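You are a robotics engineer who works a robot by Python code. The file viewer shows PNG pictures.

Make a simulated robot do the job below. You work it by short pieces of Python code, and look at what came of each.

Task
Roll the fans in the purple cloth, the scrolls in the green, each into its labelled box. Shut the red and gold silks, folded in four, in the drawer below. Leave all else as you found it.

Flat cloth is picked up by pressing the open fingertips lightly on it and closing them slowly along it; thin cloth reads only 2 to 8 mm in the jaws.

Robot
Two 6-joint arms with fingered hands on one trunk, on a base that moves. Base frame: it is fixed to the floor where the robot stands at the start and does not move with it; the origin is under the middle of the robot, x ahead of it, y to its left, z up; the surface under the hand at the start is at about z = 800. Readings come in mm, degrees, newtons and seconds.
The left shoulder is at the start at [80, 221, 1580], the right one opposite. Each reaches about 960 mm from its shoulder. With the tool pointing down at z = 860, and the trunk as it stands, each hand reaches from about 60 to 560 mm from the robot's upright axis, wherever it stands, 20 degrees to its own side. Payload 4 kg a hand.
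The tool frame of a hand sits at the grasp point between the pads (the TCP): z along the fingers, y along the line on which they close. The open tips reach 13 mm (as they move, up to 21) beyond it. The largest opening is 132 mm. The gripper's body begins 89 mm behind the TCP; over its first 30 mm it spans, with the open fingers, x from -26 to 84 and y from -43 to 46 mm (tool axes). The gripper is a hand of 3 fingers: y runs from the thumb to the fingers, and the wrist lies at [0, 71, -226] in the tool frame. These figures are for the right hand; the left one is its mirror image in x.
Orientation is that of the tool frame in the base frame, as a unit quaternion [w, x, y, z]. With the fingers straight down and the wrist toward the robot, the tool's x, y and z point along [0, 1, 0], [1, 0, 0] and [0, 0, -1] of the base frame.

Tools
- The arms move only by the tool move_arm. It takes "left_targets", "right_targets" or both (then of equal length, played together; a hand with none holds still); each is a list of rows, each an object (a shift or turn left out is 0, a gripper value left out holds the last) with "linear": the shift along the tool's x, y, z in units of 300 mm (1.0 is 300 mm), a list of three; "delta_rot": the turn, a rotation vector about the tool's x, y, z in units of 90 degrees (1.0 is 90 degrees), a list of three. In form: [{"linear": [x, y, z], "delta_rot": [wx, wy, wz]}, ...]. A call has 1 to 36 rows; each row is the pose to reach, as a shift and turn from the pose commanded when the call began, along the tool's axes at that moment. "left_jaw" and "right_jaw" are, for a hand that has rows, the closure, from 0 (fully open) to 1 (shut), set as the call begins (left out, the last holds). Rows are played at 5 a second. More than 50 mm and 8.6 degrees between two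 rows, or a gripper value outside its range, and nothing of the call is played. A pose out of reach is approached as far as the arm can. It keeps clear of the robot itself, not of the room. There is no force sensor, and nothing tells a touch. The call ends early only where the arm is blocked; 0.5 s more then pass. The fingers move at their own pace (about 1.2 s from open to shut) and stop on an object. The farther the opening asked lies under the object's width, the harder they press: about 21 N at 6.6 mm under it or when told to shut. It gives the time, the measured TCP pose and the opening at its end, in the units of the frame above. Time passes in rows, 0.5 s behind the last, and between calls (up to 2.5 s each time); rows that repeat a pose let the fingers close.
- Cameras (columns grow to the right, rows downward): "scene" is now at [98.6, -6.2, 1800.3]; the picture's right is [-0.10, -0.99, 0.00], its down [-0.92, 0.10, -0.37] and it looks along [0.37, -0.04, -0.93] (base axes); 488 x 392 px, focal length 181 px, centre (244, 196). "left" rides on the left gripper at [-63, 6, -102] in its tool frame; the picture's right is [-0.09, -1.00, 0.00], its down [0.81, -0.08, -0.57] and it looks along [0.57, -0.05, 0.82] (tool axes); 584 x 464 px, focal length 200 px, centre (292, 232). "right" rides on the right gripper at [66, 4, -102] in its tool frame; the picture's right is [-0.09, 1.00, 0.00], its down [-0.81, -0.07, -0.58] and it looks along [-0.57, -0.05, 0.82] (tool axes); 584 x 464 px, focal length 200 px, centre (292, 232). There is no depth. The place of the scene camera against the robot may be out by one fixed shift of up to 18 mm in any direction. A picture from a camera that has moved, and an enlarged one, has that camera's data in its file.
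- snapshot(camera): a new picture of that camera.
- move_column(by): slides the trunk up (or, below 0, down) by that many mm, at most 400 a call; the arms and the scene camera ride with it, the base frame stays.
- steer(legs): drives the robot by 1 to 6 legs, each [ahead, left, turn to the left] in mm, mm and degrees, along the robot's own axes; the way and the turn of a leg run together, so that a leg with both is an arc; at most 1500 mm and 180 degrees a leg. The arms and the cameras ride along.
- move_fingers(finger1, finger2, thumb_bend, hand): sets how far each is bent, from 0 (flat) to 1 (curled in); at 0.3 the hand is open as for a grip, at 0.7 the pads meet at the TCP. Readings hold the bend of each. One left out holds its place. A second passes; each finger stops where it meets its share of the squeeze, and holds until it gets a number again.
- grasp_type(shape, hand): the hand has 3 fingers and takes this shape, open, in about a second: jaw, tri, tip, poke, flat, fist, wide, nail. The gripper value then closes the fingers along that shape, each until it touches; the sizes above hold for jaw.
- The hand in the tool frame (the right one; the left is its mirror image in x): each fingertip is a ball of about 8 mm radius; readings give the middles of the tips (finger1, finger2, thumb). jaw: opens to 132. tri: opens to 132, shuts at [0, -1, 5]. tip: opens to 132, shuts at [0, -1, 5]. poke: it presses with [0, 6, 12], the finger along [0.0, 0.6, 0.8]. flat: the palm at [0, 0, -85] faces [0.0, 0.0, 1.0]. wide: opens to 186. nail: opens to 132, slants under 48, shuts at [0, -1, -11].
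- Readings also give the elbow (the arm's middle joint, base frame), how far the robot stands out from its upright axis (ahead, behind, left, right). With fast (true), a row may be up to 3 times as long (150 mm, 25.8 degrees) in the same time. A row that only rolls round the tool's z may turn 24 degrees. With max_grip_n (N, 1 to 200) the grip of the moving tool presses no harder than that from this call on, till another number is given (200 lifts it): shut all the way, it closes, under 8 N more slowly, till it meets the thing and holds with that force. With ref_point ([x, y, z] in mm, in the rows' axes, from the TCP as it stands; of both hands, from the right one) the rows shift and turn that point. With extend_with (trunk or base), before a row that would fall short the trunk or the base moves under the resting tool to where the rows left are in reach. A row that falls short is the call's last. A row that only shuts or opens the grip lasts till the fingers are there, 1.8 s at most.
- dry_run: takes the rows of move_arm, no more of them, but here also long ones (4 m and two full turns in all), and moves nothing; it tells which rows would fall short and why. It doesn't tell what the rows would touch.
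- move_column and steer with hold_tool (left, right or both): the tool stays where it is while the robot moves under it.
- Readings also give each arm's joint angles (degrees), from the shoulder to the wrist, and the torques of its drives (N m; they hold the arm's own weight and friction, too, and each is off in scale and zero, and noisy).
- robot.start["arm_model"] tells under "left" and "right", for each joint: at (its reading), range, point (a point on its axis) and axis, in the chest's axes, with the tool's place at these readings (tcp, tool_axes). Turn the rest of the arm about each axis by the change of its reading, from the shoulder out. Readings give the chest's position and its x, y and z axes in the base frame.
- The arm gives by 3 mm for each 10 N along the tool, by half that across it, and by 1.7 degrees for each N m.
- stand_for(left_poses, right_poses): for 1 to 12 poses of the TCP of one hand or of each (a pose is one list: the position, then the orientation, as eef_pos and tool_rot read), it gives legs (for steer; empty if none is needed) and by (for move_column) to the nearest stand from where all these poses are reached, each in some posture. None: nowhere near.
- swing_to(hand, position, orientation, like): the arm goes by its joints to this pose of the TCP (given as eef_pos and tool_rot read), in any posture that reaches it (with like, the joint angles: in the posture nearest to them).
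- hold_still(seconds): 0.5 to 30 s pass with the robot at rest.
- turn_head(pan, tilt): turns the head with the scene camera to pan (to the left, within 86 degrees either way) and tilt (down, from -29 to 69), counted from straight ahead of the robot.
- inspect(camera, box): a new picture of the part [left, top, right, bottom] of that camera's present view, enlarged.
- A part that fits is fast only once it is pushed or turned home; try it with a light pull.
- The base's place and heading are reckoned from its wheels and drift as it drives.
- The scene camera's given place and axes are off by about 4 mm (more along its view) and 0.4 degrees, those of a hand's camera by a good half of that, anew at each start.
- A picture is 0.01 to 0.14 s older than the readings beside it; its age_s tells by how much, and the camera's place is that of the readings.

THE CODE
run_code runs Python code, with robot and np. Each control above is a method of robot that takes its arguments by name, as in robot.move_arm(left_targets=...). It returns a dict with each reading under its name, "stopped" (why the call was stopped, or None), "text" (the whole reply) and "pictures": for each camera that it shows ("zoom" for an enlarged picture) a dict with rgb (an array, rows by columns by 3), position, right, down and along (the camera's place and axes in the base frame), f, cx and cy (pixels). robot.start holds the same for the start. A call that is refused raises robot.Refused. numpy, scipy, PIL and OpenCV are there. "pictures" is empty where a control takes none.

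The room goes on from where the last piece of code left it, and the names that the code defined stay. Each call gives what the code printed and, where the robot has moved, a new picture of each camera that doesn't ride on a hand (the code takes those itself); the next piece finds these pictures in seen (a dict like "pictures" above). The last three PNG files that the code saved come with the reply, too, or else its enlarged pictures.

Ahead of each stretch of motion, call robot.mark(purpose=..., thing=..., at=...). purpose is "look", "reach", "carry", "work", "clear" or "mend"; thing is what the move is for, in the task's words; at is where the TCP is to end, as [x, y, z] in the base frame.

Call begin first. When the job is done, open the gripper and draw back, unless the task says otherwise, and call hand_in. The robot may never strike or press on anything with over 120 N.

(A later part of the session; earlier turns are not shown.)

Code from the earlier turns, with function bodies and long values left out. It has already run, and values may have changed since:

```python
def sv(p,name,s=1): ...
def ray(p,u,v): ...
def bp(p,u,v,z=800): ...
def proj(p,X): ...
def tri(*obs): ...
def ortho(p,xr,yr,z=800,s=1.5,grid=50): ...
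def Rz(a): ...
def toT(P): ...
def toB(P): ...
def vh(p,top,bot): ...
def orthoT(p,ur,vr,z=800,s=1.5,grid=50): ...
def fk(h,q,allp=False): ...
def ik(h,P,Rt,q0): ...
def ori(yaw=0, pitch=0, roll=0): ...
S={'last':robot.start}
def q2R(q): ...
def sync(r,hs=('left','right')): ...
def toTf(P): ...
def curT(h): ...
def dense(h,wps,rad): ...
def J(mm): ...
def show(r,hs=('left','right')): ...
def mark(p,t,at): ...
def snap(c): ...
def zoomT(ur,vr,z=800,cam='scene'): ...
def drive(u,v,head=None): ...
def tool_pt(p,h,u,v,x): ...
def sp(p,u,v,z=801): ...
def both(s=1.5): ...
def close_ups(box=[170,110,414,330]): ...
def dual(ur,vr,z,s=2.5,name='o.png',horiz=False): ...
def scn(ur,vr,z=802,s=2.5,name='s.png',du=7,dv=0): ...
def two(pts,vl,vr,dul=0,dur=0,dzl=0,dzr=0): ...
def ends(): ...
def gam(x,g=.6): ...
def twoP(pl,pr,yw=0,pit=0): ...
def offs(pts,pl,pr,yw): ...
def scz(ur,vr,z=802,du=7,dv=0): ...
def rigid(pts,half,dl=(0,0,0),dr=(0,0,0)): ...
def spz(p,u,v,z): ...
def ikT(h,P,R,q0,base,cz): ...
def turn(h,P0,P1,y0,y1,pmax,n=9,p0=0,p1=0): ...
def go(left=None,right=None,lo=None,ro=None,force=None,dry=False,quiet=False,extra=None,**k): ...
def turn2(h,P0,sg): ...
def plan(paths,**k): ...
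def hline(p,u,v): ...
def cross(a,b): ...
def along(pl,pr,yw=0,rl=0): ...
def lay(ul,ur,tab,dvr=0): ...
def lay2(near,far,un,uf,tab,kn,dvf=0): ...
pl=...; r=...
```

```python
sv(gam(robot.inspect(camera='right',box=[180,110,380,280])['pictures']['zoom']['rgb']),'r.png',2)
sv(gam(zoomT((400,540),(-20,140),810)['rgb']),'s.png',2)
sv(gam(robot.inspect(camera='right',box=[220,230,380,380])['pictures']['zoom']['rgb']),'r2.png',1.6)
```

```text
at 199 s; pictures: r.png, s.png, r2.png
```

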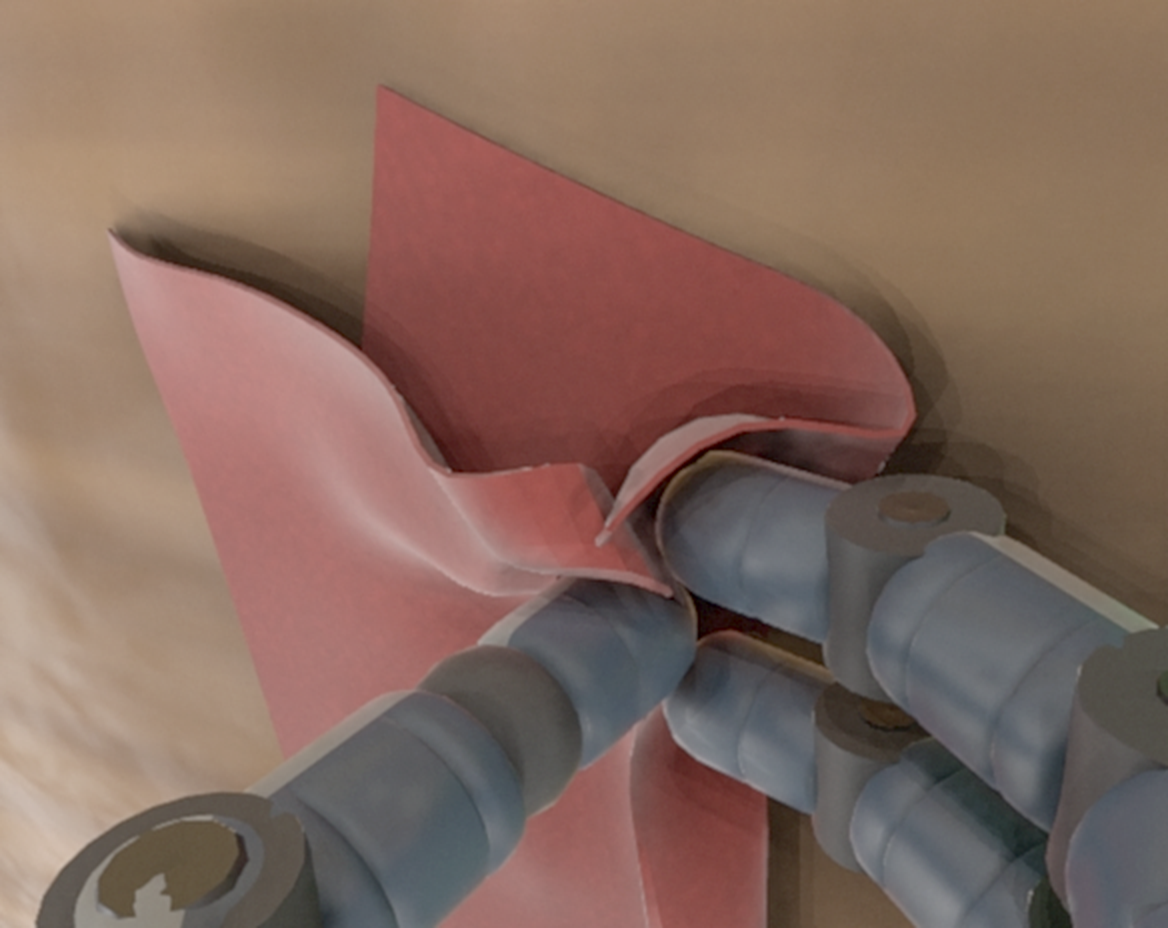

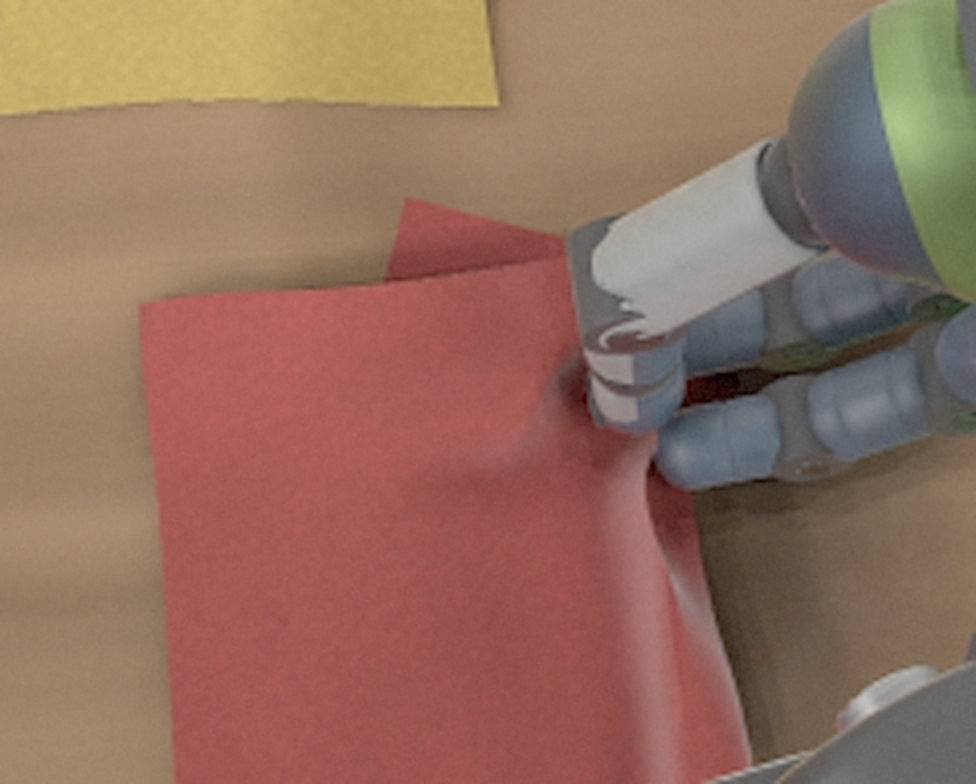

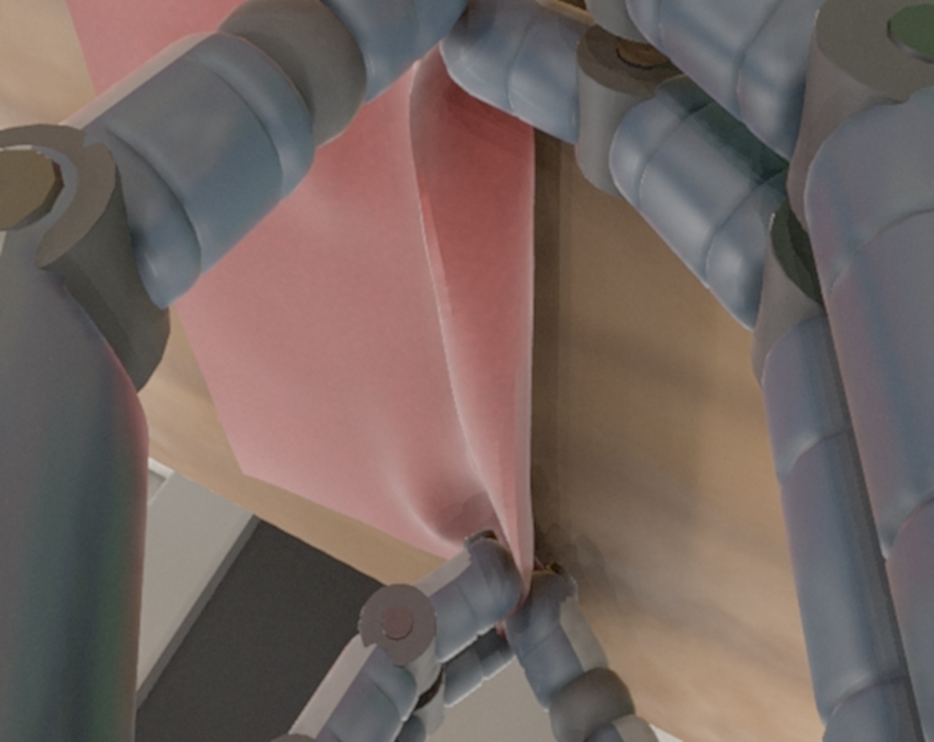

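```python
mark('mend','red silk',(467,34,850))
go(v=80,**lay2('left','right',292,467,[(34,850,6,-.4)],.6))
print(S['last']['right_bend'])
r=robot.move_fingers(finger1=0.55,hand='right');S['last']=r;print(r['right_bend'],r['right_fingertips'],r['stopped'])
sv(gam(robot.inspect(camera='right',box=[180,110,420,330])['pictures']['zoom']['rgb']),'r.png',2)
P=scn((200,560),(-60,240),802,s=2.5)
```

```text
left T [293.5  33.3 848.7] cmd [292.   34.  849.8] gap 0.0 tips [[-11.8, 7.2, 7.0], [11.1, 6.9, 5.7], [-0.5, -5.3, 5.5]] q [-65.9, -8.2, 0.0, 112.0, 14.8, -70.6, 155.2] tq [-0.8, 5.61, 0.3, 7.15, 1.03, 0.12, 0.24]
right T [467.3  32.9 849. ] cmd [467.  34. 850.] gap 0.0 tips [[12.6, 6.7, 6.2], [-12.5, 5.0, 6.5], [-0.5, -6.7, 4.4]] q [0.9, -11.2, 0.0, 112.8, 46.6, -98.6, 98.2] tq [-1.37, 7.9, -0.42, 7.65, 0.49, 0.73, -0.3]
t 200.8 stopped None chest 1410.4
[0.7, 0.71, 0.7]
[0.64, 0.71, 0.7] [[11.8, 19.1, 4.8], [-12.0, 5.5, 6.0], [-0.7, -4.7, 4.2]] None
at 203 s; pictures: scene, r.png, s.png
```

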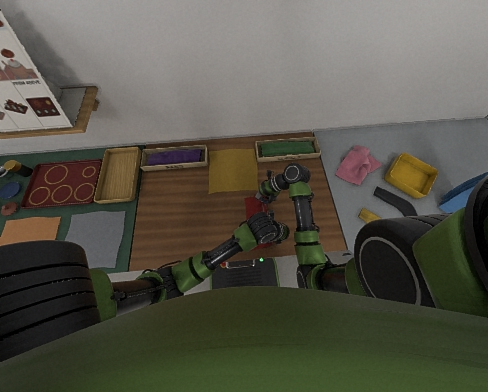

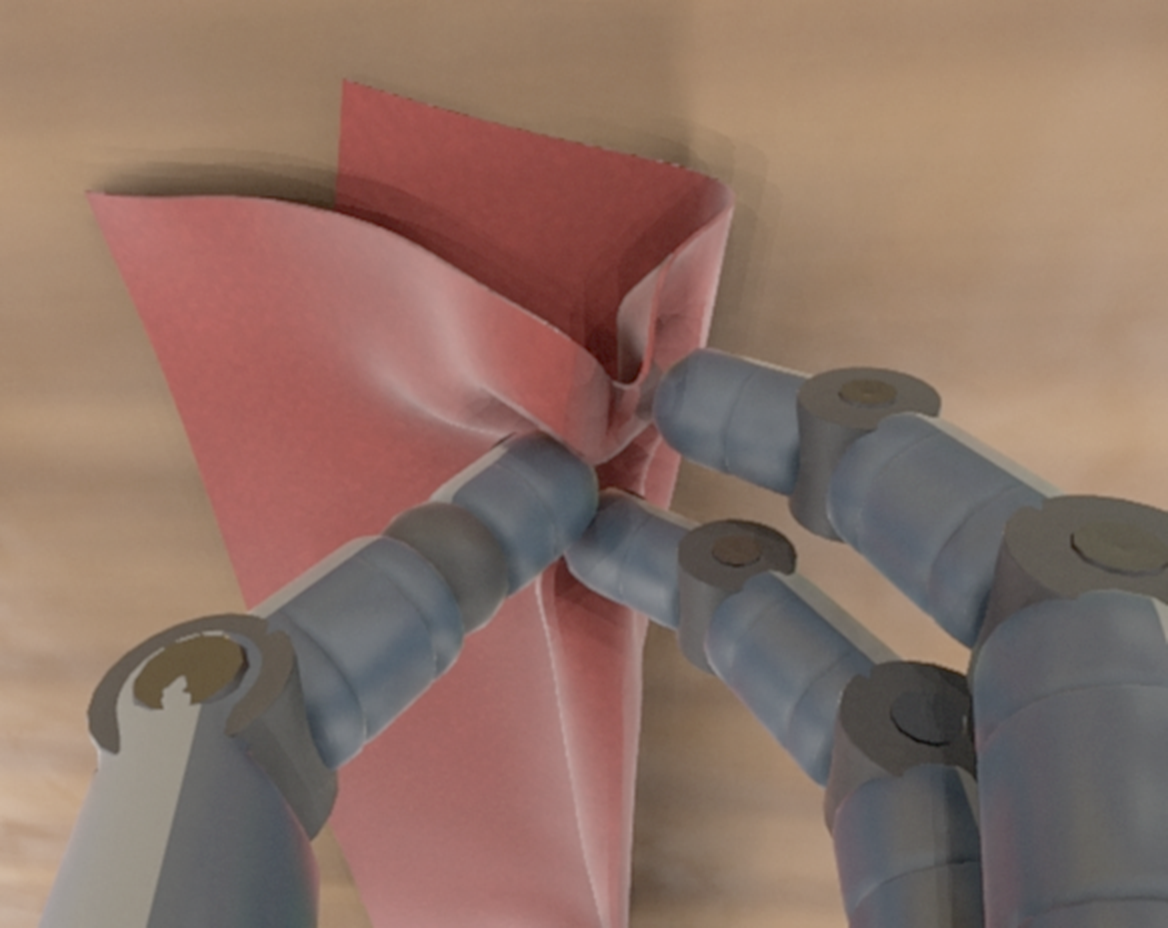

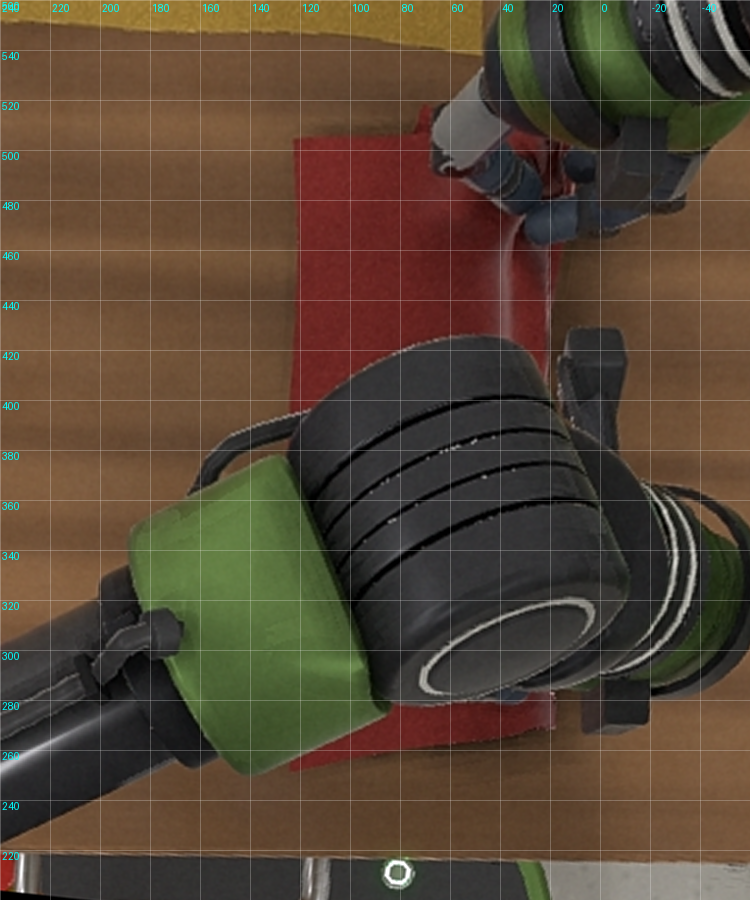

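```python
go(v=80,rad=20,**lay2('left','right',291,468,[(80,890,3,-.4),(135,922,0,-.4)],.6))
sv(gam(robot.inspect(camera='right',box=[180,110,420,330])['pictures']['zoom']['rgb']),'r.png',2)
P=scn((200,560),(0,300),802,s=2.5)
```

```text
left T [292.8 135.  921.3] cmd [291. 135. 922.] gap 0.0 tips [[-11.8, 7.2, 7.0], [11.1, 6.9, 5.7], [-0.5, -5.3, 5.5]] q [-54.0, -22.1, 0.0, 135.0, 22.7, -79.6, 146.6] tq [-0.77, 0.26, 0.61, 7.2, 1.18, -0.14, 0.26]
right T [468.  135.1 920.7] cmd [468. 135. 922.] gap 24.0 tips [[11.5, 31.0, 4.7], [-12.0, 5.5, 6.0], [-0.7, -4.7, 4.2]] q [-21.2, -5.1, 0.0, 120.6, 37.3, -97.0, 122.2] tq [-1.33, 9.95, -0.55, 7.57, 0.01, 0.94, -0.34]
t 204.8 stopped None chest 1410.4
at 205 s; pictures: scene, r.png, s.png
```

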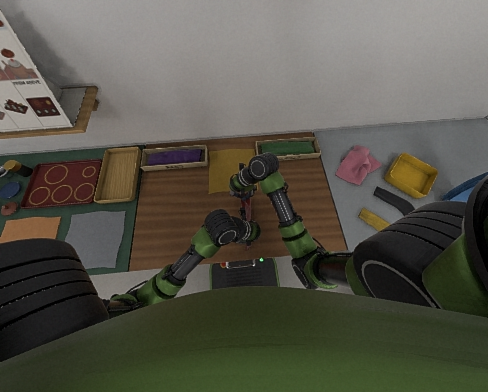

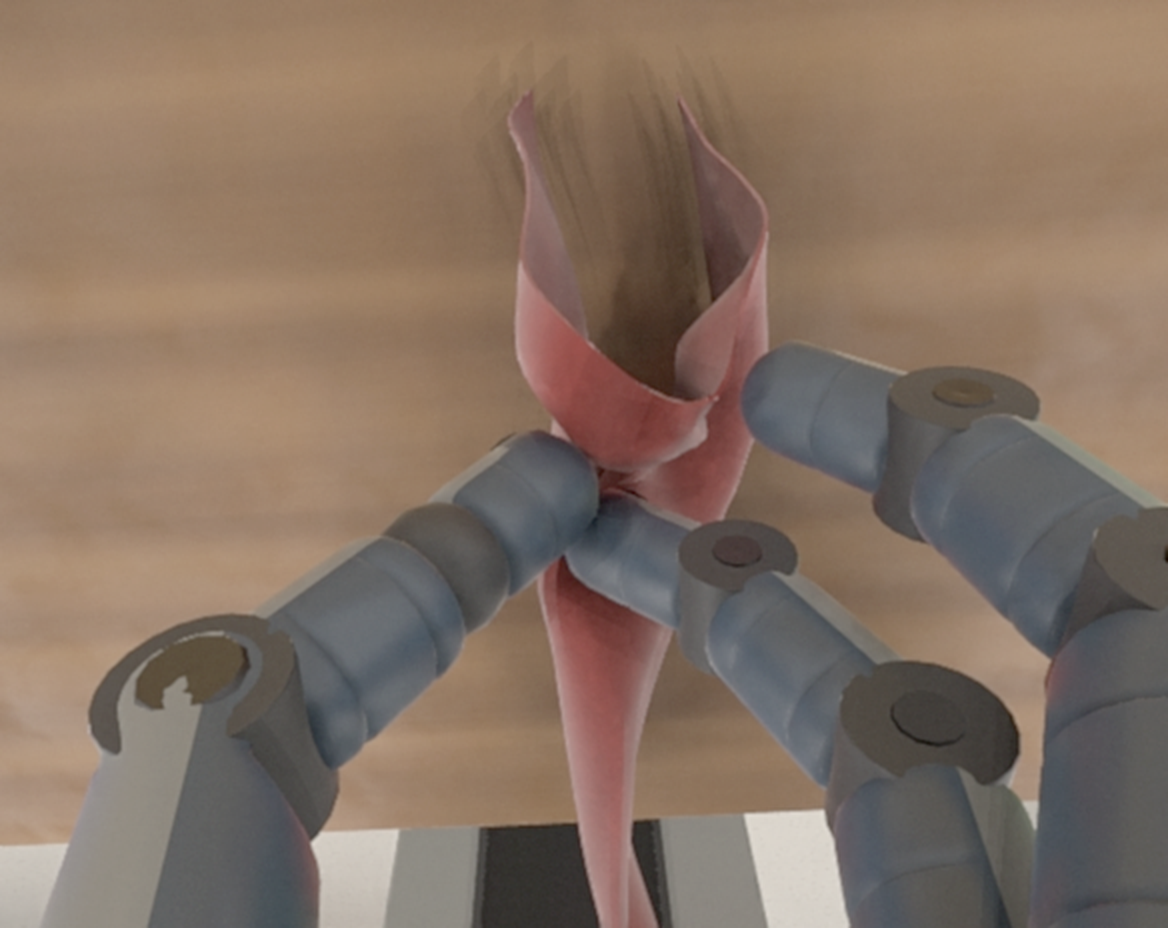

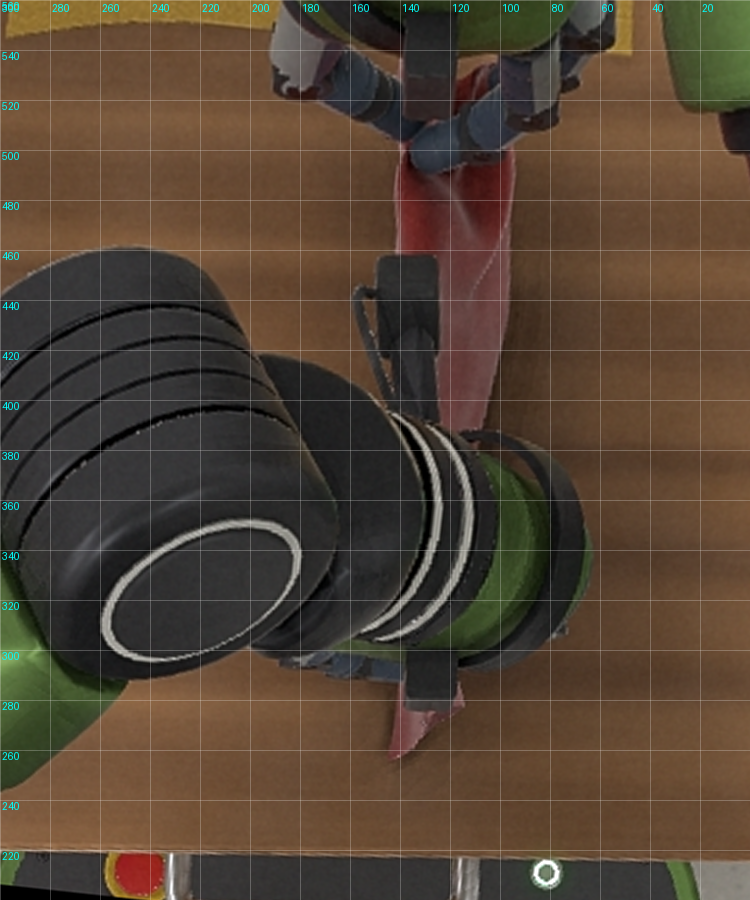

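```python
done=False
for rl in (58,50,42):
    L_=[((291,v,z),ori(90-.4,0,r_)) for v,z,r_ in [(118,910,2),(80,886,6),(45,852,12),(22,825,14)]]
    R_=[((468,v,z),ori(-90-.4,0,r_)) for v,z,r_ in [(116,915,rl*.25),(76,896,rl*.6),(40,866,rl*.9),(16,842,rl)]]
    r=go(left=L_,right=R_,dry=True,v=80,w=30)
    if 'fall short' not in r['text']:
        print(rl);mark('mend','red silk',(468,16,842))
        go(left=L_,right=R_,v=80,w=30,rad=20);done=True;break
if done:
    sv(gam(robot.inspect(camera='right',box=[150,90,420,330])['pictures']['zoom']['rgb']),'r.png',2)
    P=scn((200,560),(-60,240),802,s=2.5)
```

```text
12 rows right hand would fall short: row 11, 12 (row 11: joint 5 at its end (1 is at the shoulder); short by 6.0 mm and 1.0 degrees; the last pose is in reach with the trunk moved by -150.0 mm; with extend_with the robot looks for a place from which the rows are in reach)
left fingertips at the last pose, as now bent (base frame): [[300.0, -56.0, 820.0], [277.0, -50.0, 820.0], [285.0, -64.0, 818.0]]
right fingertips at the last pose, as now bent (base frame): [[462.0, -133.0, 811.0], [443.0, -112.0, 833.0], [456.0, -111.0, 843.0]]
12 rows every row is in reach
left fingertips at the last pose, as now bent (base frame): [[300.0, -56.0, 820.0], [277.0, -50.0, 820.0], [285.0, -64.0, 818.0]]
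right fingertips at the last pose, as now bent (base frame): [[461.0, -136.0, 813.0], [443.0, -113.0, 833.0], [456.0, -111.0, 842.0]]
50
left T [293.   21.1 824.9] cmd [291.  22. 825.] gap 0.0 tips [[-11.8, 7.2, 7.0], [11.1, 6.9, 5.7], [-0.5, -5.3, 5.5]] q [-69.5, -1.1, 0.0, 101.8, 9.0, -76.2, 158.9] tq [-2.28, 7.89, 0.64, 5.95, 1.24, -0.1, 0.41]
right T [467.5  15.4 840.9] cmd [468.  16. 842.] gap 23.6 tips [[11.5, 31.0, 4.7], [-11.6, 6.8, 7.2], [-0.7, -4.7, 4.2]] q [25.5, -4.1, 0.0, 83.3, 84.9, -114.9, 78.3] tq [-0.99, 9.53, -0.54, 7.16, 1.29, 0.74, -0.5]
t 208.0 stopped None chest 1410.4
at 208 s; pictures: scene, r.png, s.png
```

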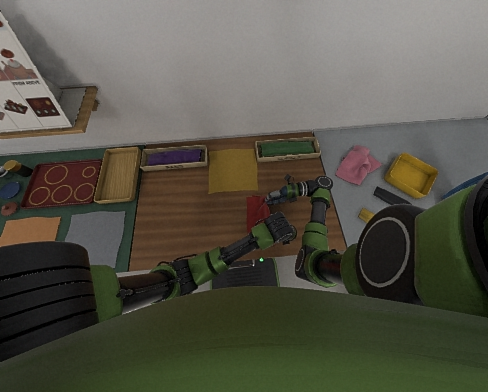

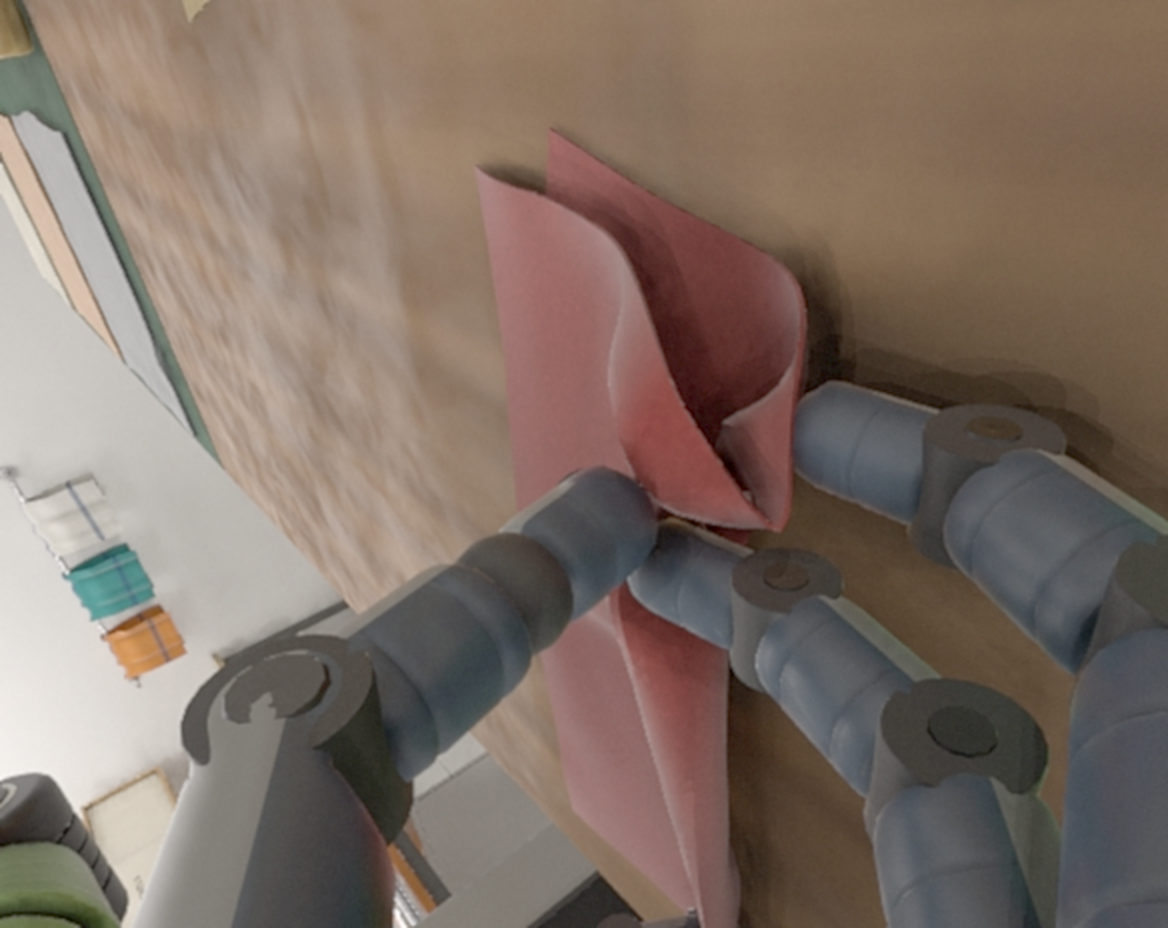

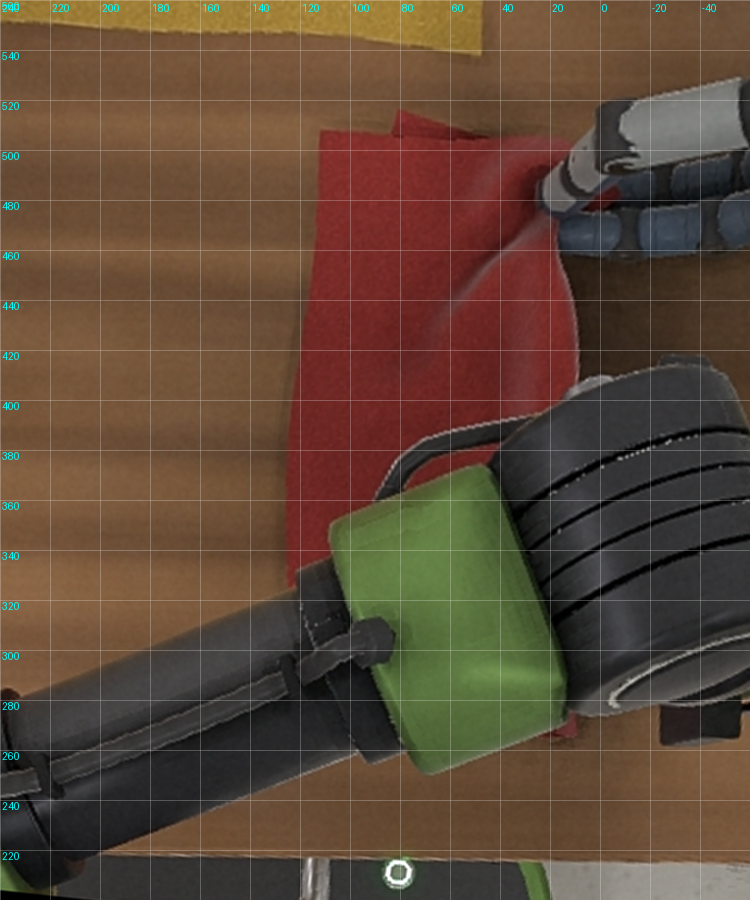

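```python
L_=[((291,v,z),ori(90-.4,0,r_)) for v,z,r_ in [(12,823,9),(-2,820,3),(-16,819.5,0),(-24,824,-2),(-20,850,-4)]]
R_=[((468,v,z),ori(-90-.4,0,r_)) for v,z,r_ in [(-2,832,32),(-20,822,12),(-38,820,2),(-50,823,0),(-50,850,0)]]
r=go(left=L_,right=R_,dry=True,v=50,w=35)
if 'fall short' not in r['text']:
    mark('clear','red silk',(468,-50,850))
    go(left=L_,right=R_,v=50,w=35,rad=8,lo=20,ro=20,force=200)
    both();P=scn((200,560),(-60,240),802,s=2.5)
```

```text
12 rows every row is in reach
left fingertips at the last pose, as now bent (base frame): [[288.0, -98.0, 843.0], [265.0, -91.0, 843.0], [273.0, -106.0, 845.0]]
right fingertips at the last pose, as now bent (base frame): [[438.0, -214.0, 844.0], [422.0, -183.0, 842.0], [437.0, -175.0, 845.0]]
left T [291.2 -20.  849.1] cmd [291. -20. 850.] gap 22.3 tips [[-12.6, 17.8, 5.3], [12.5, 18.1, 5.0], [0.1, -18.6, 4.0]] q [-67.7, -5.1, 0.0, 107.5, 17.7, -62.2, 154.9] tq [-0.21, 7.14, 0.35, 7.54, 0.24, 0.54, 0.03]
right T [468.9 -51.  848.9] cmd [468. -50. 850.] gap 20.7 tips [[12.2, 18.0, 5.0], [-12.7, 17.7, 4.9], [0.2, -19.8, 3.6]] q [12.1, -9.9, 0.0, 113.0, 41.3, -107.5, 89.4] tq [-1.54, 6.29, -0.53, 6.67, 0.43, -0.05, -0.02]
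t 211.6 stopped None chest 1410.4
at 212 s; pictures: scene, l.png, r.png, s.png
```

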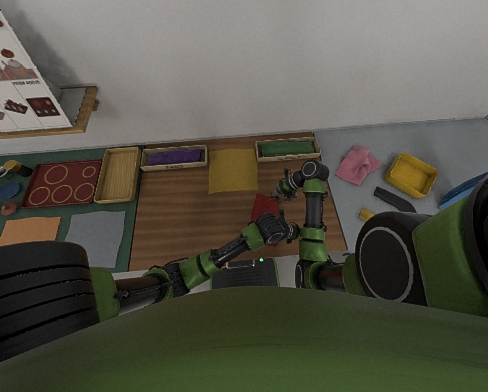

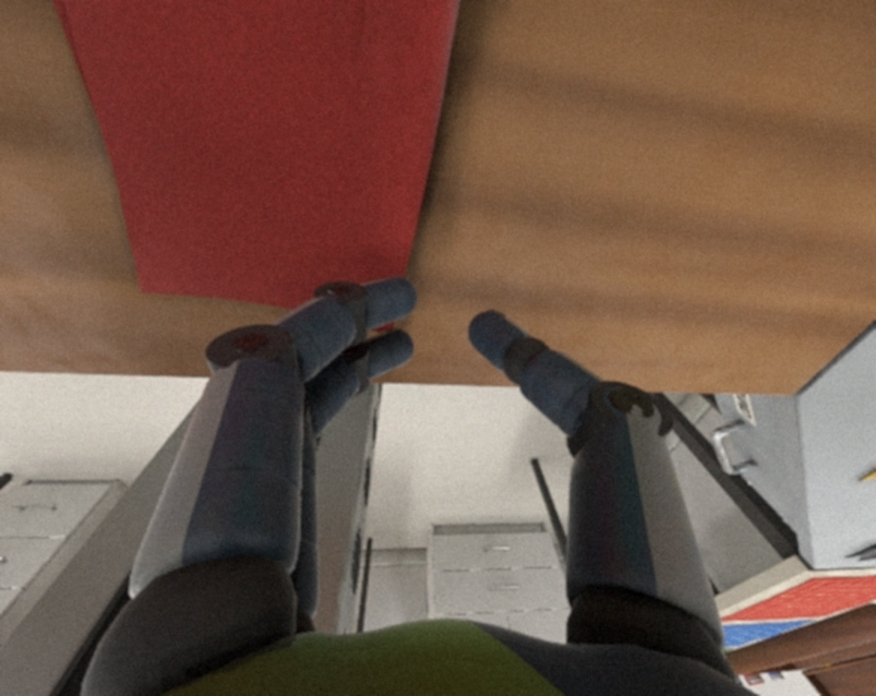

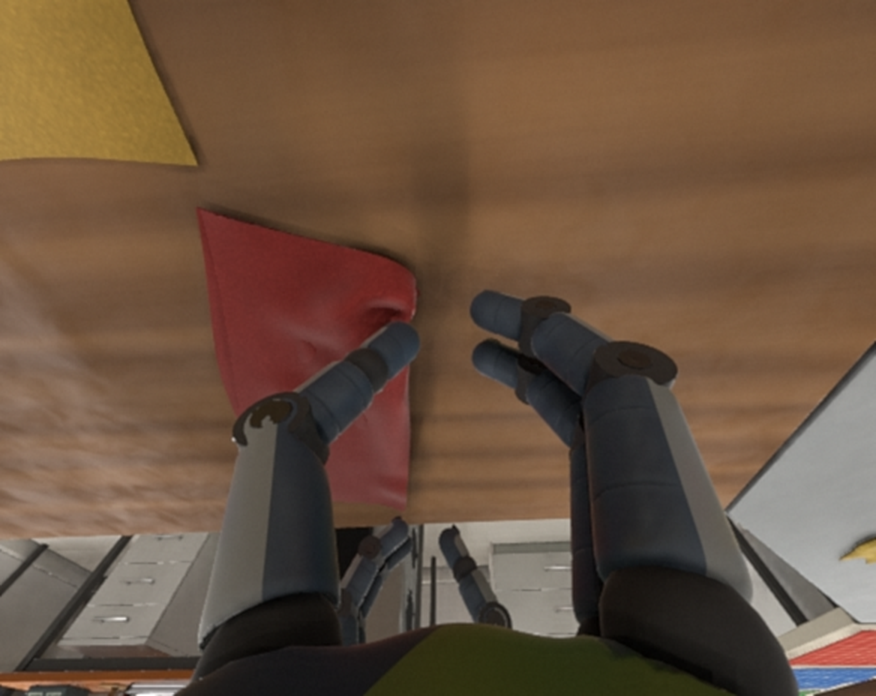

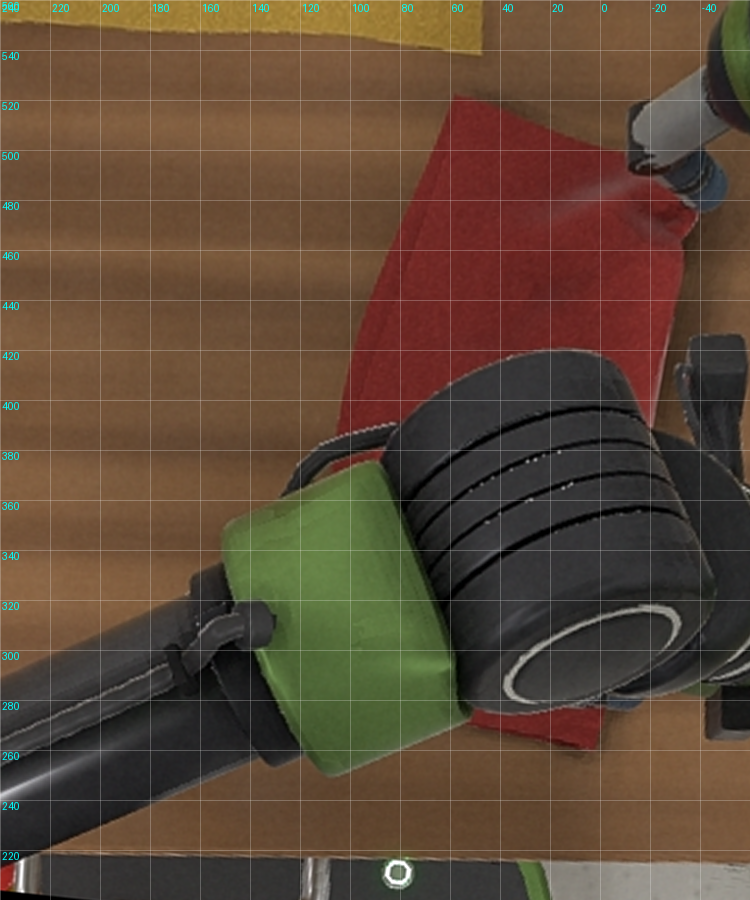

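```python
sv(gam(robot.inspect(camera='right',box=[190,140,340,300])['pictures']['zoom']['rgb']),'r.png',2)
```

```text
at 212 s; pictures: r.png
```

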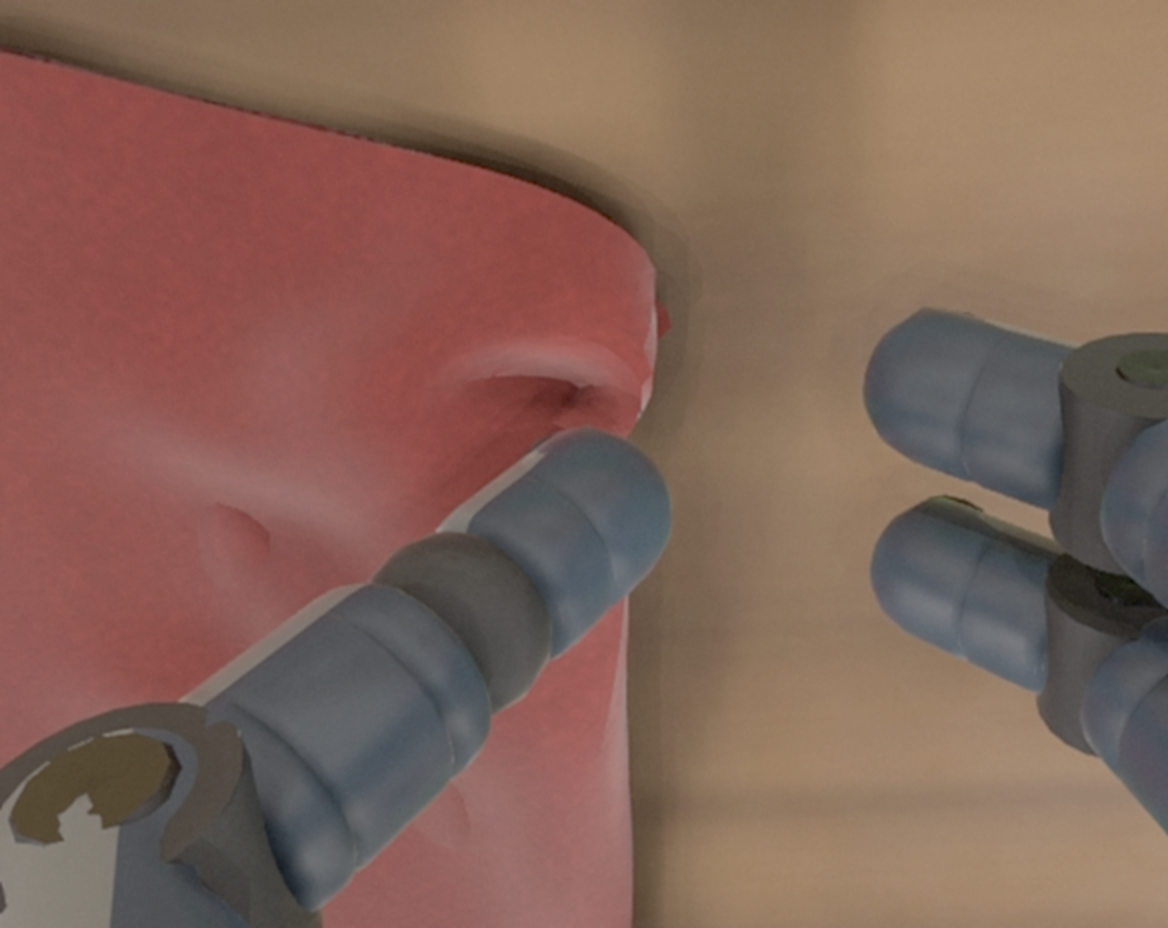

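```python
go(left=[((295,10,885),ori(90))],right=[((468,-46,885),ori(-90))],v=80,lo=32,ro=32,quiet=True)
sv(gam(robot.inspect(camera='right',box=[150,110,380,330])['pictures']['zoom']['rgb']),'r.png',1.6)
```

```text
at 213 s; pictures: scene, r.png
```

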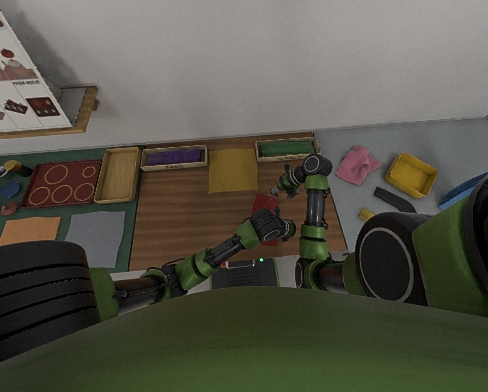

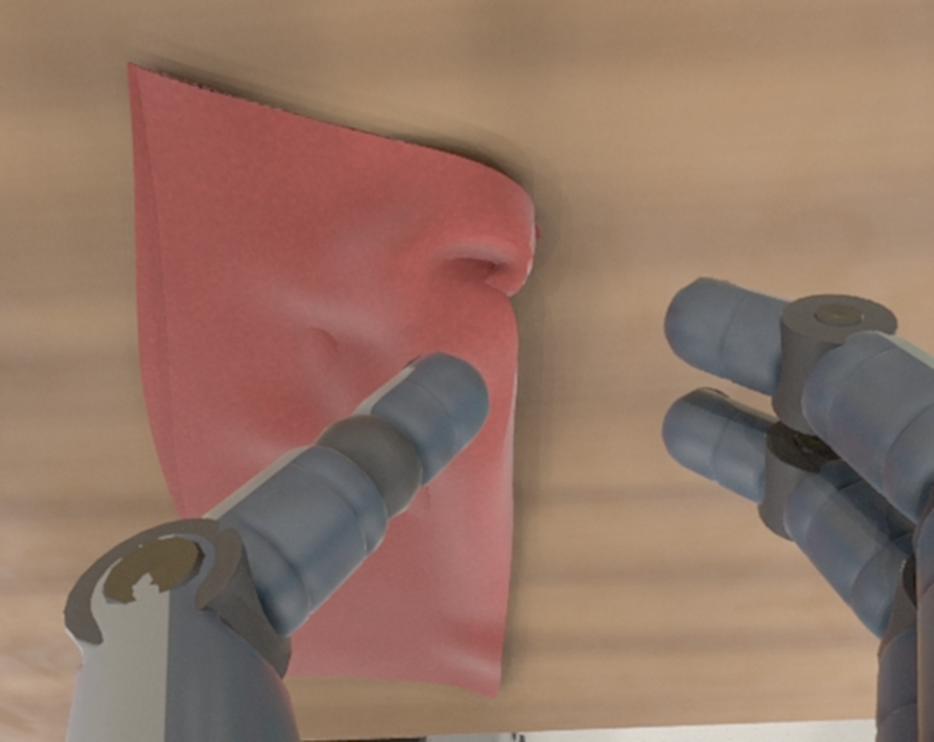

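```python
pl=along([(400,230,890),(720,200,885),(751,160,850),(751,160,828)],[(490,-40,890),(570,110,885),(585,169.3,850),(585,169.3,828)],-2.6)
r=go(dry=True,v=240,rad=60,**pl)
if 'fall short' not in r['text']:
    mark('reach','gold silk',(751,160,813))
    go(v=240,rad=60,lo=30,ro=30,**pl);dual((510,830),(20,320),802,s=2.2,horiz=True);P=scn((200,560),(-80,220),802,s=2.5)
```

```text
17 rows every row is in reach
left fingertips at the last pose, as now bent (base frame): [[785.0, -40.0, 822.0], [763.0, -32.0, 822.0], [758.0, -82.0, 823.0]]
right fingertips at the last pose, as now bent (base frame): [[613.0, -29.0, 822.0], [591.0, -22.0, 822.0], [618.0, 21.0, 823.0]]
left T [752.5 160.4 826.3] cmd [751. 160. 828.] gap 29.1 tips [[-11.8, 22.9, 6.1], [12.2, 22.9, 6.3], [-0.3, -24.2, 3.8]] q [-14.6, 43.6, 0.0, 33.9, 41.2, -72.6, 91.0] tq [0.06, 22.69, 0.22, 6.5, 0.71, 0.02, -0.12]
right T [585.8 169.4 826.4] cmd [585.  169.3 828. ] gap 29.9 tips [[12.0, 22.8, 4.6], [-12.2, 23.1, 4.7], [-0.4, -24.4, 3.4]] q [-20.4, 10.1, 0.0, 87.2, 36.7, -81.5, 112.0] tq [-1.22, 12.45, -0.55, 7.22, 0.48, 0.21, -0.06]
t 216.8 stopped None chest 1410.4
at 217 s; pictures: scene, o.png, s.png
```

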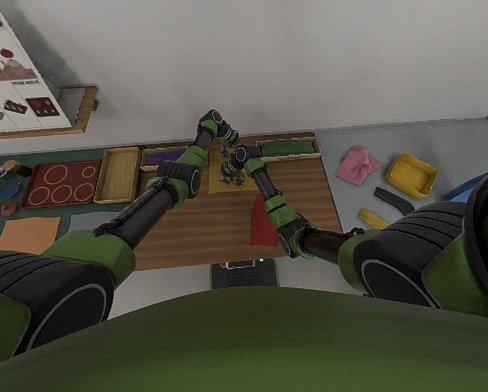

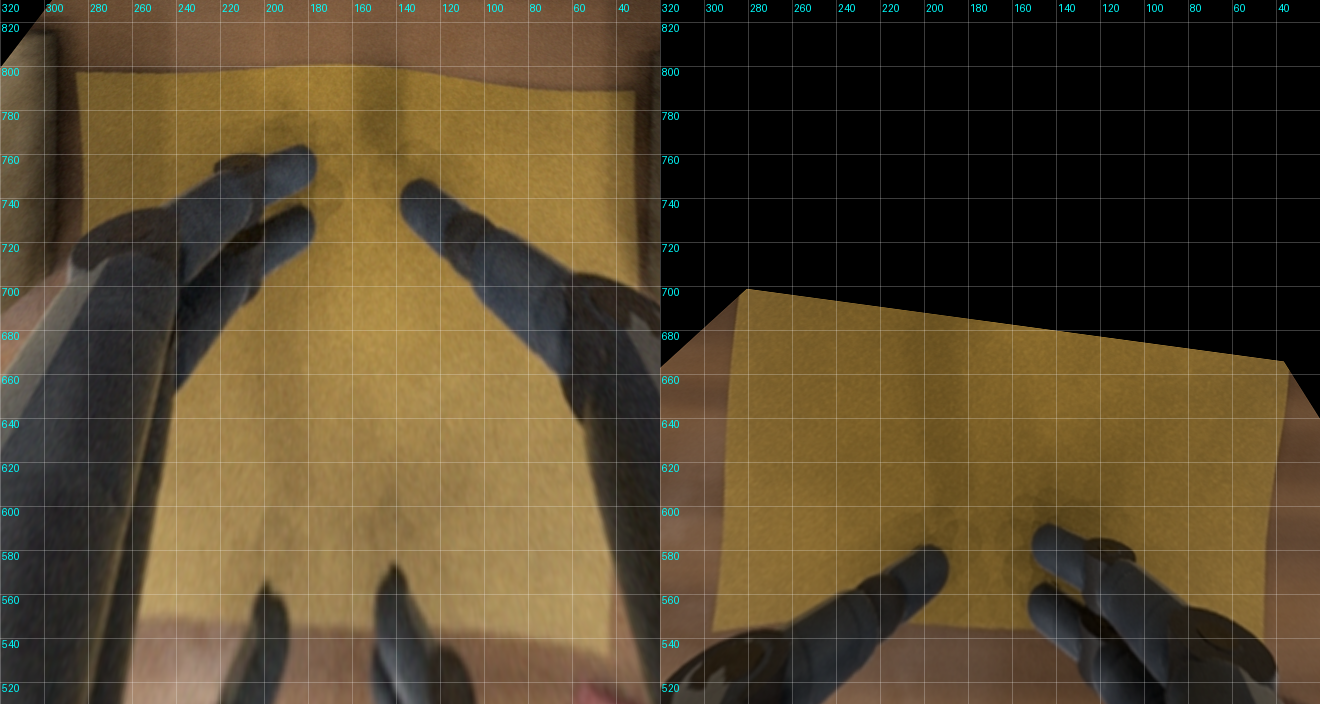

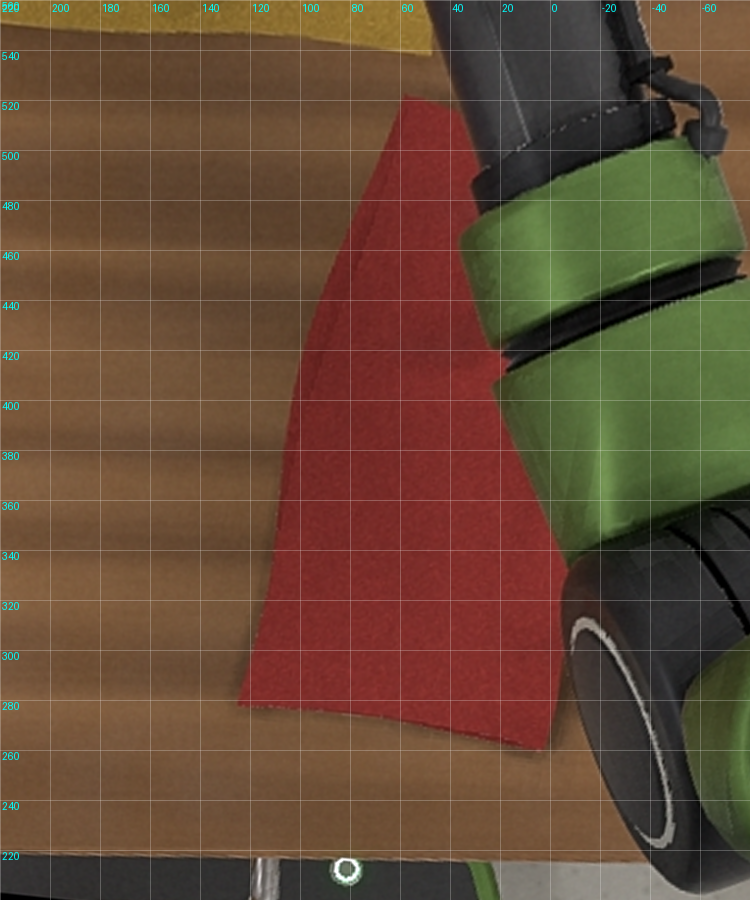

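```python
go(v=50,**along([(751,157.8,814.2)],[(585,168.0,813.8)],-3))
mark('work','gold silk',(752,158,814))
go(lo=0,ro=0,force=7,v=3,hold=4,**along([(753,157.7,814.6)],[(583,168.1,814.2)],-3))
close_ups([170,110,414,330]);sv(snap('left'),'l.png',1.5)
```

```text
left T [753.1 157.7 815.1] cmd [751.  157.8 814.2] gap 29.2 tips [[-11.8, 22.9, 6.1], [12.2, 22.9, 6.3], [-0.3, -24.5, 4.4]] q [-14.8, 47.3, 0.0, 24.7, 42.4, -68.7, 86.9] tq [-0.62, 20.84, 0.65, 5.17, 0.53, 0.05, -0.14]
right T [586.2 168.  814.8] cmd [585.  168.  813.8] gap 29.9 tips [[12.0, 22.8, 4.6], [-12.2, 23.1, 4.7], [-0.4, -24.4, 3.4]] q [-20.0, 10.1, 0.0, 85.1, 37.1, -79.6, 110.9] tq [-0.97, 11.44, -0.54, 5.33, 0.06, 0.01, -0.08]
t 217.7 stopped None chest 1410.6
left T [755.  157.1 815.5] cmd [753.  157.7 814.6] gap 0.0 tips [[-11.9, 5.1, 5.6], [13.0, 5.2, 6.3], [0.6, -7.4, 5.2]] q [-14.7, 49.3, 0.0, 20.6, 43.1, -67.5, 85.4] tq [0.39, 20.02, 0.14, 4.69, -0.09, 0.75, -0.42]
right T [585.8 168.2 815.4] cmd [583.  168.1 814.2] gap 0.0 tips [[12.2, 6.0, 5.8], [-12.4, 6.2, 6.1], [0.4, -7.2, 5.2]] q [-20.2, 10.0, 0.0, 85.4, 36.9, -79.5, 111.0] tq [-2.05, 9.34, -0.59, 4.62, 0.43, -0.49, 0.2]
t 219.9 stopped None chest 1410.5
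at 220 s; pictures: scene, c.png, l.png
```

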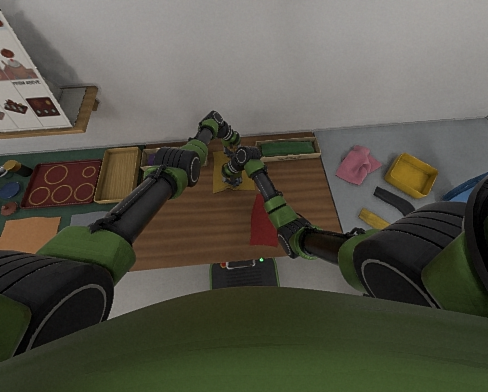

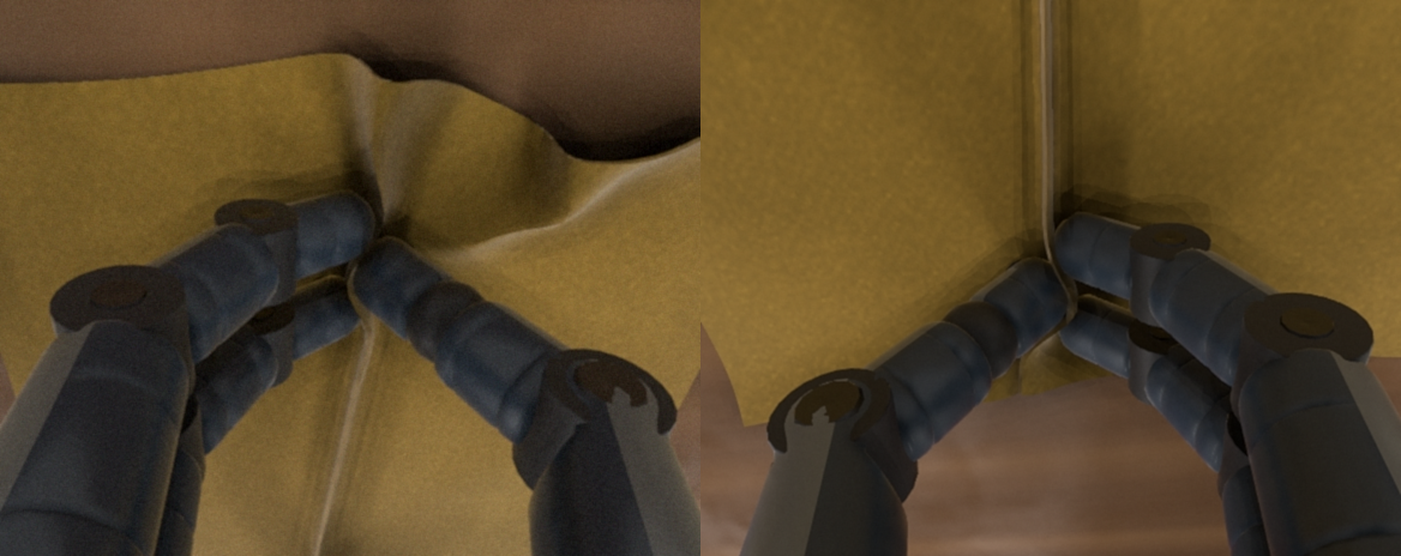

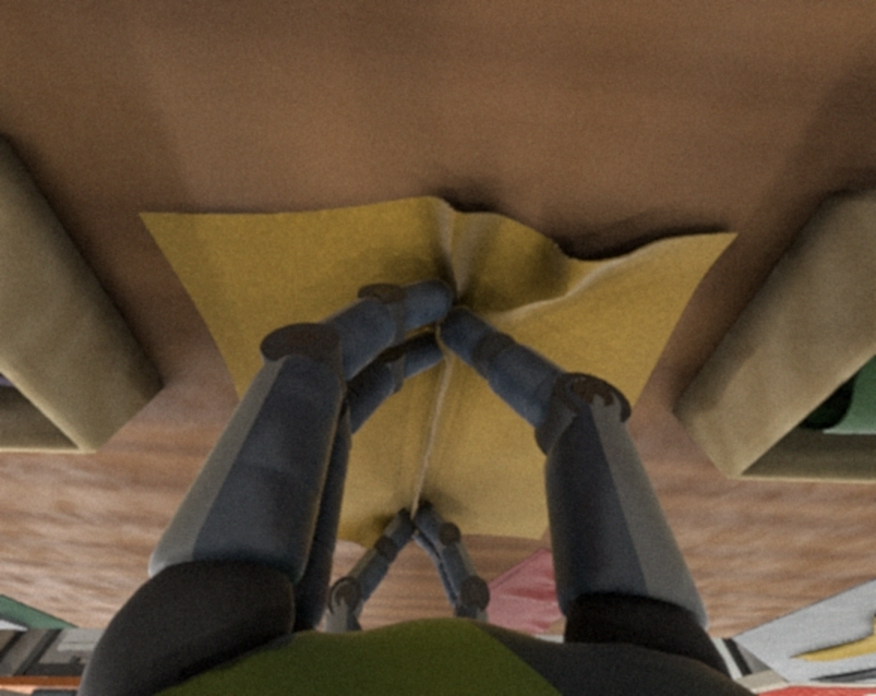

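```python
go(v=70,quiet=True,**along([(750,157.7,848)],[(582,168.1,848)],-3))
sv(snap('left'),'l0.png',1.2);sv(snap('right'),'r0.png',1.2)
```

```text
at 221 s; pictures: scene, l0.png, r0.png
```

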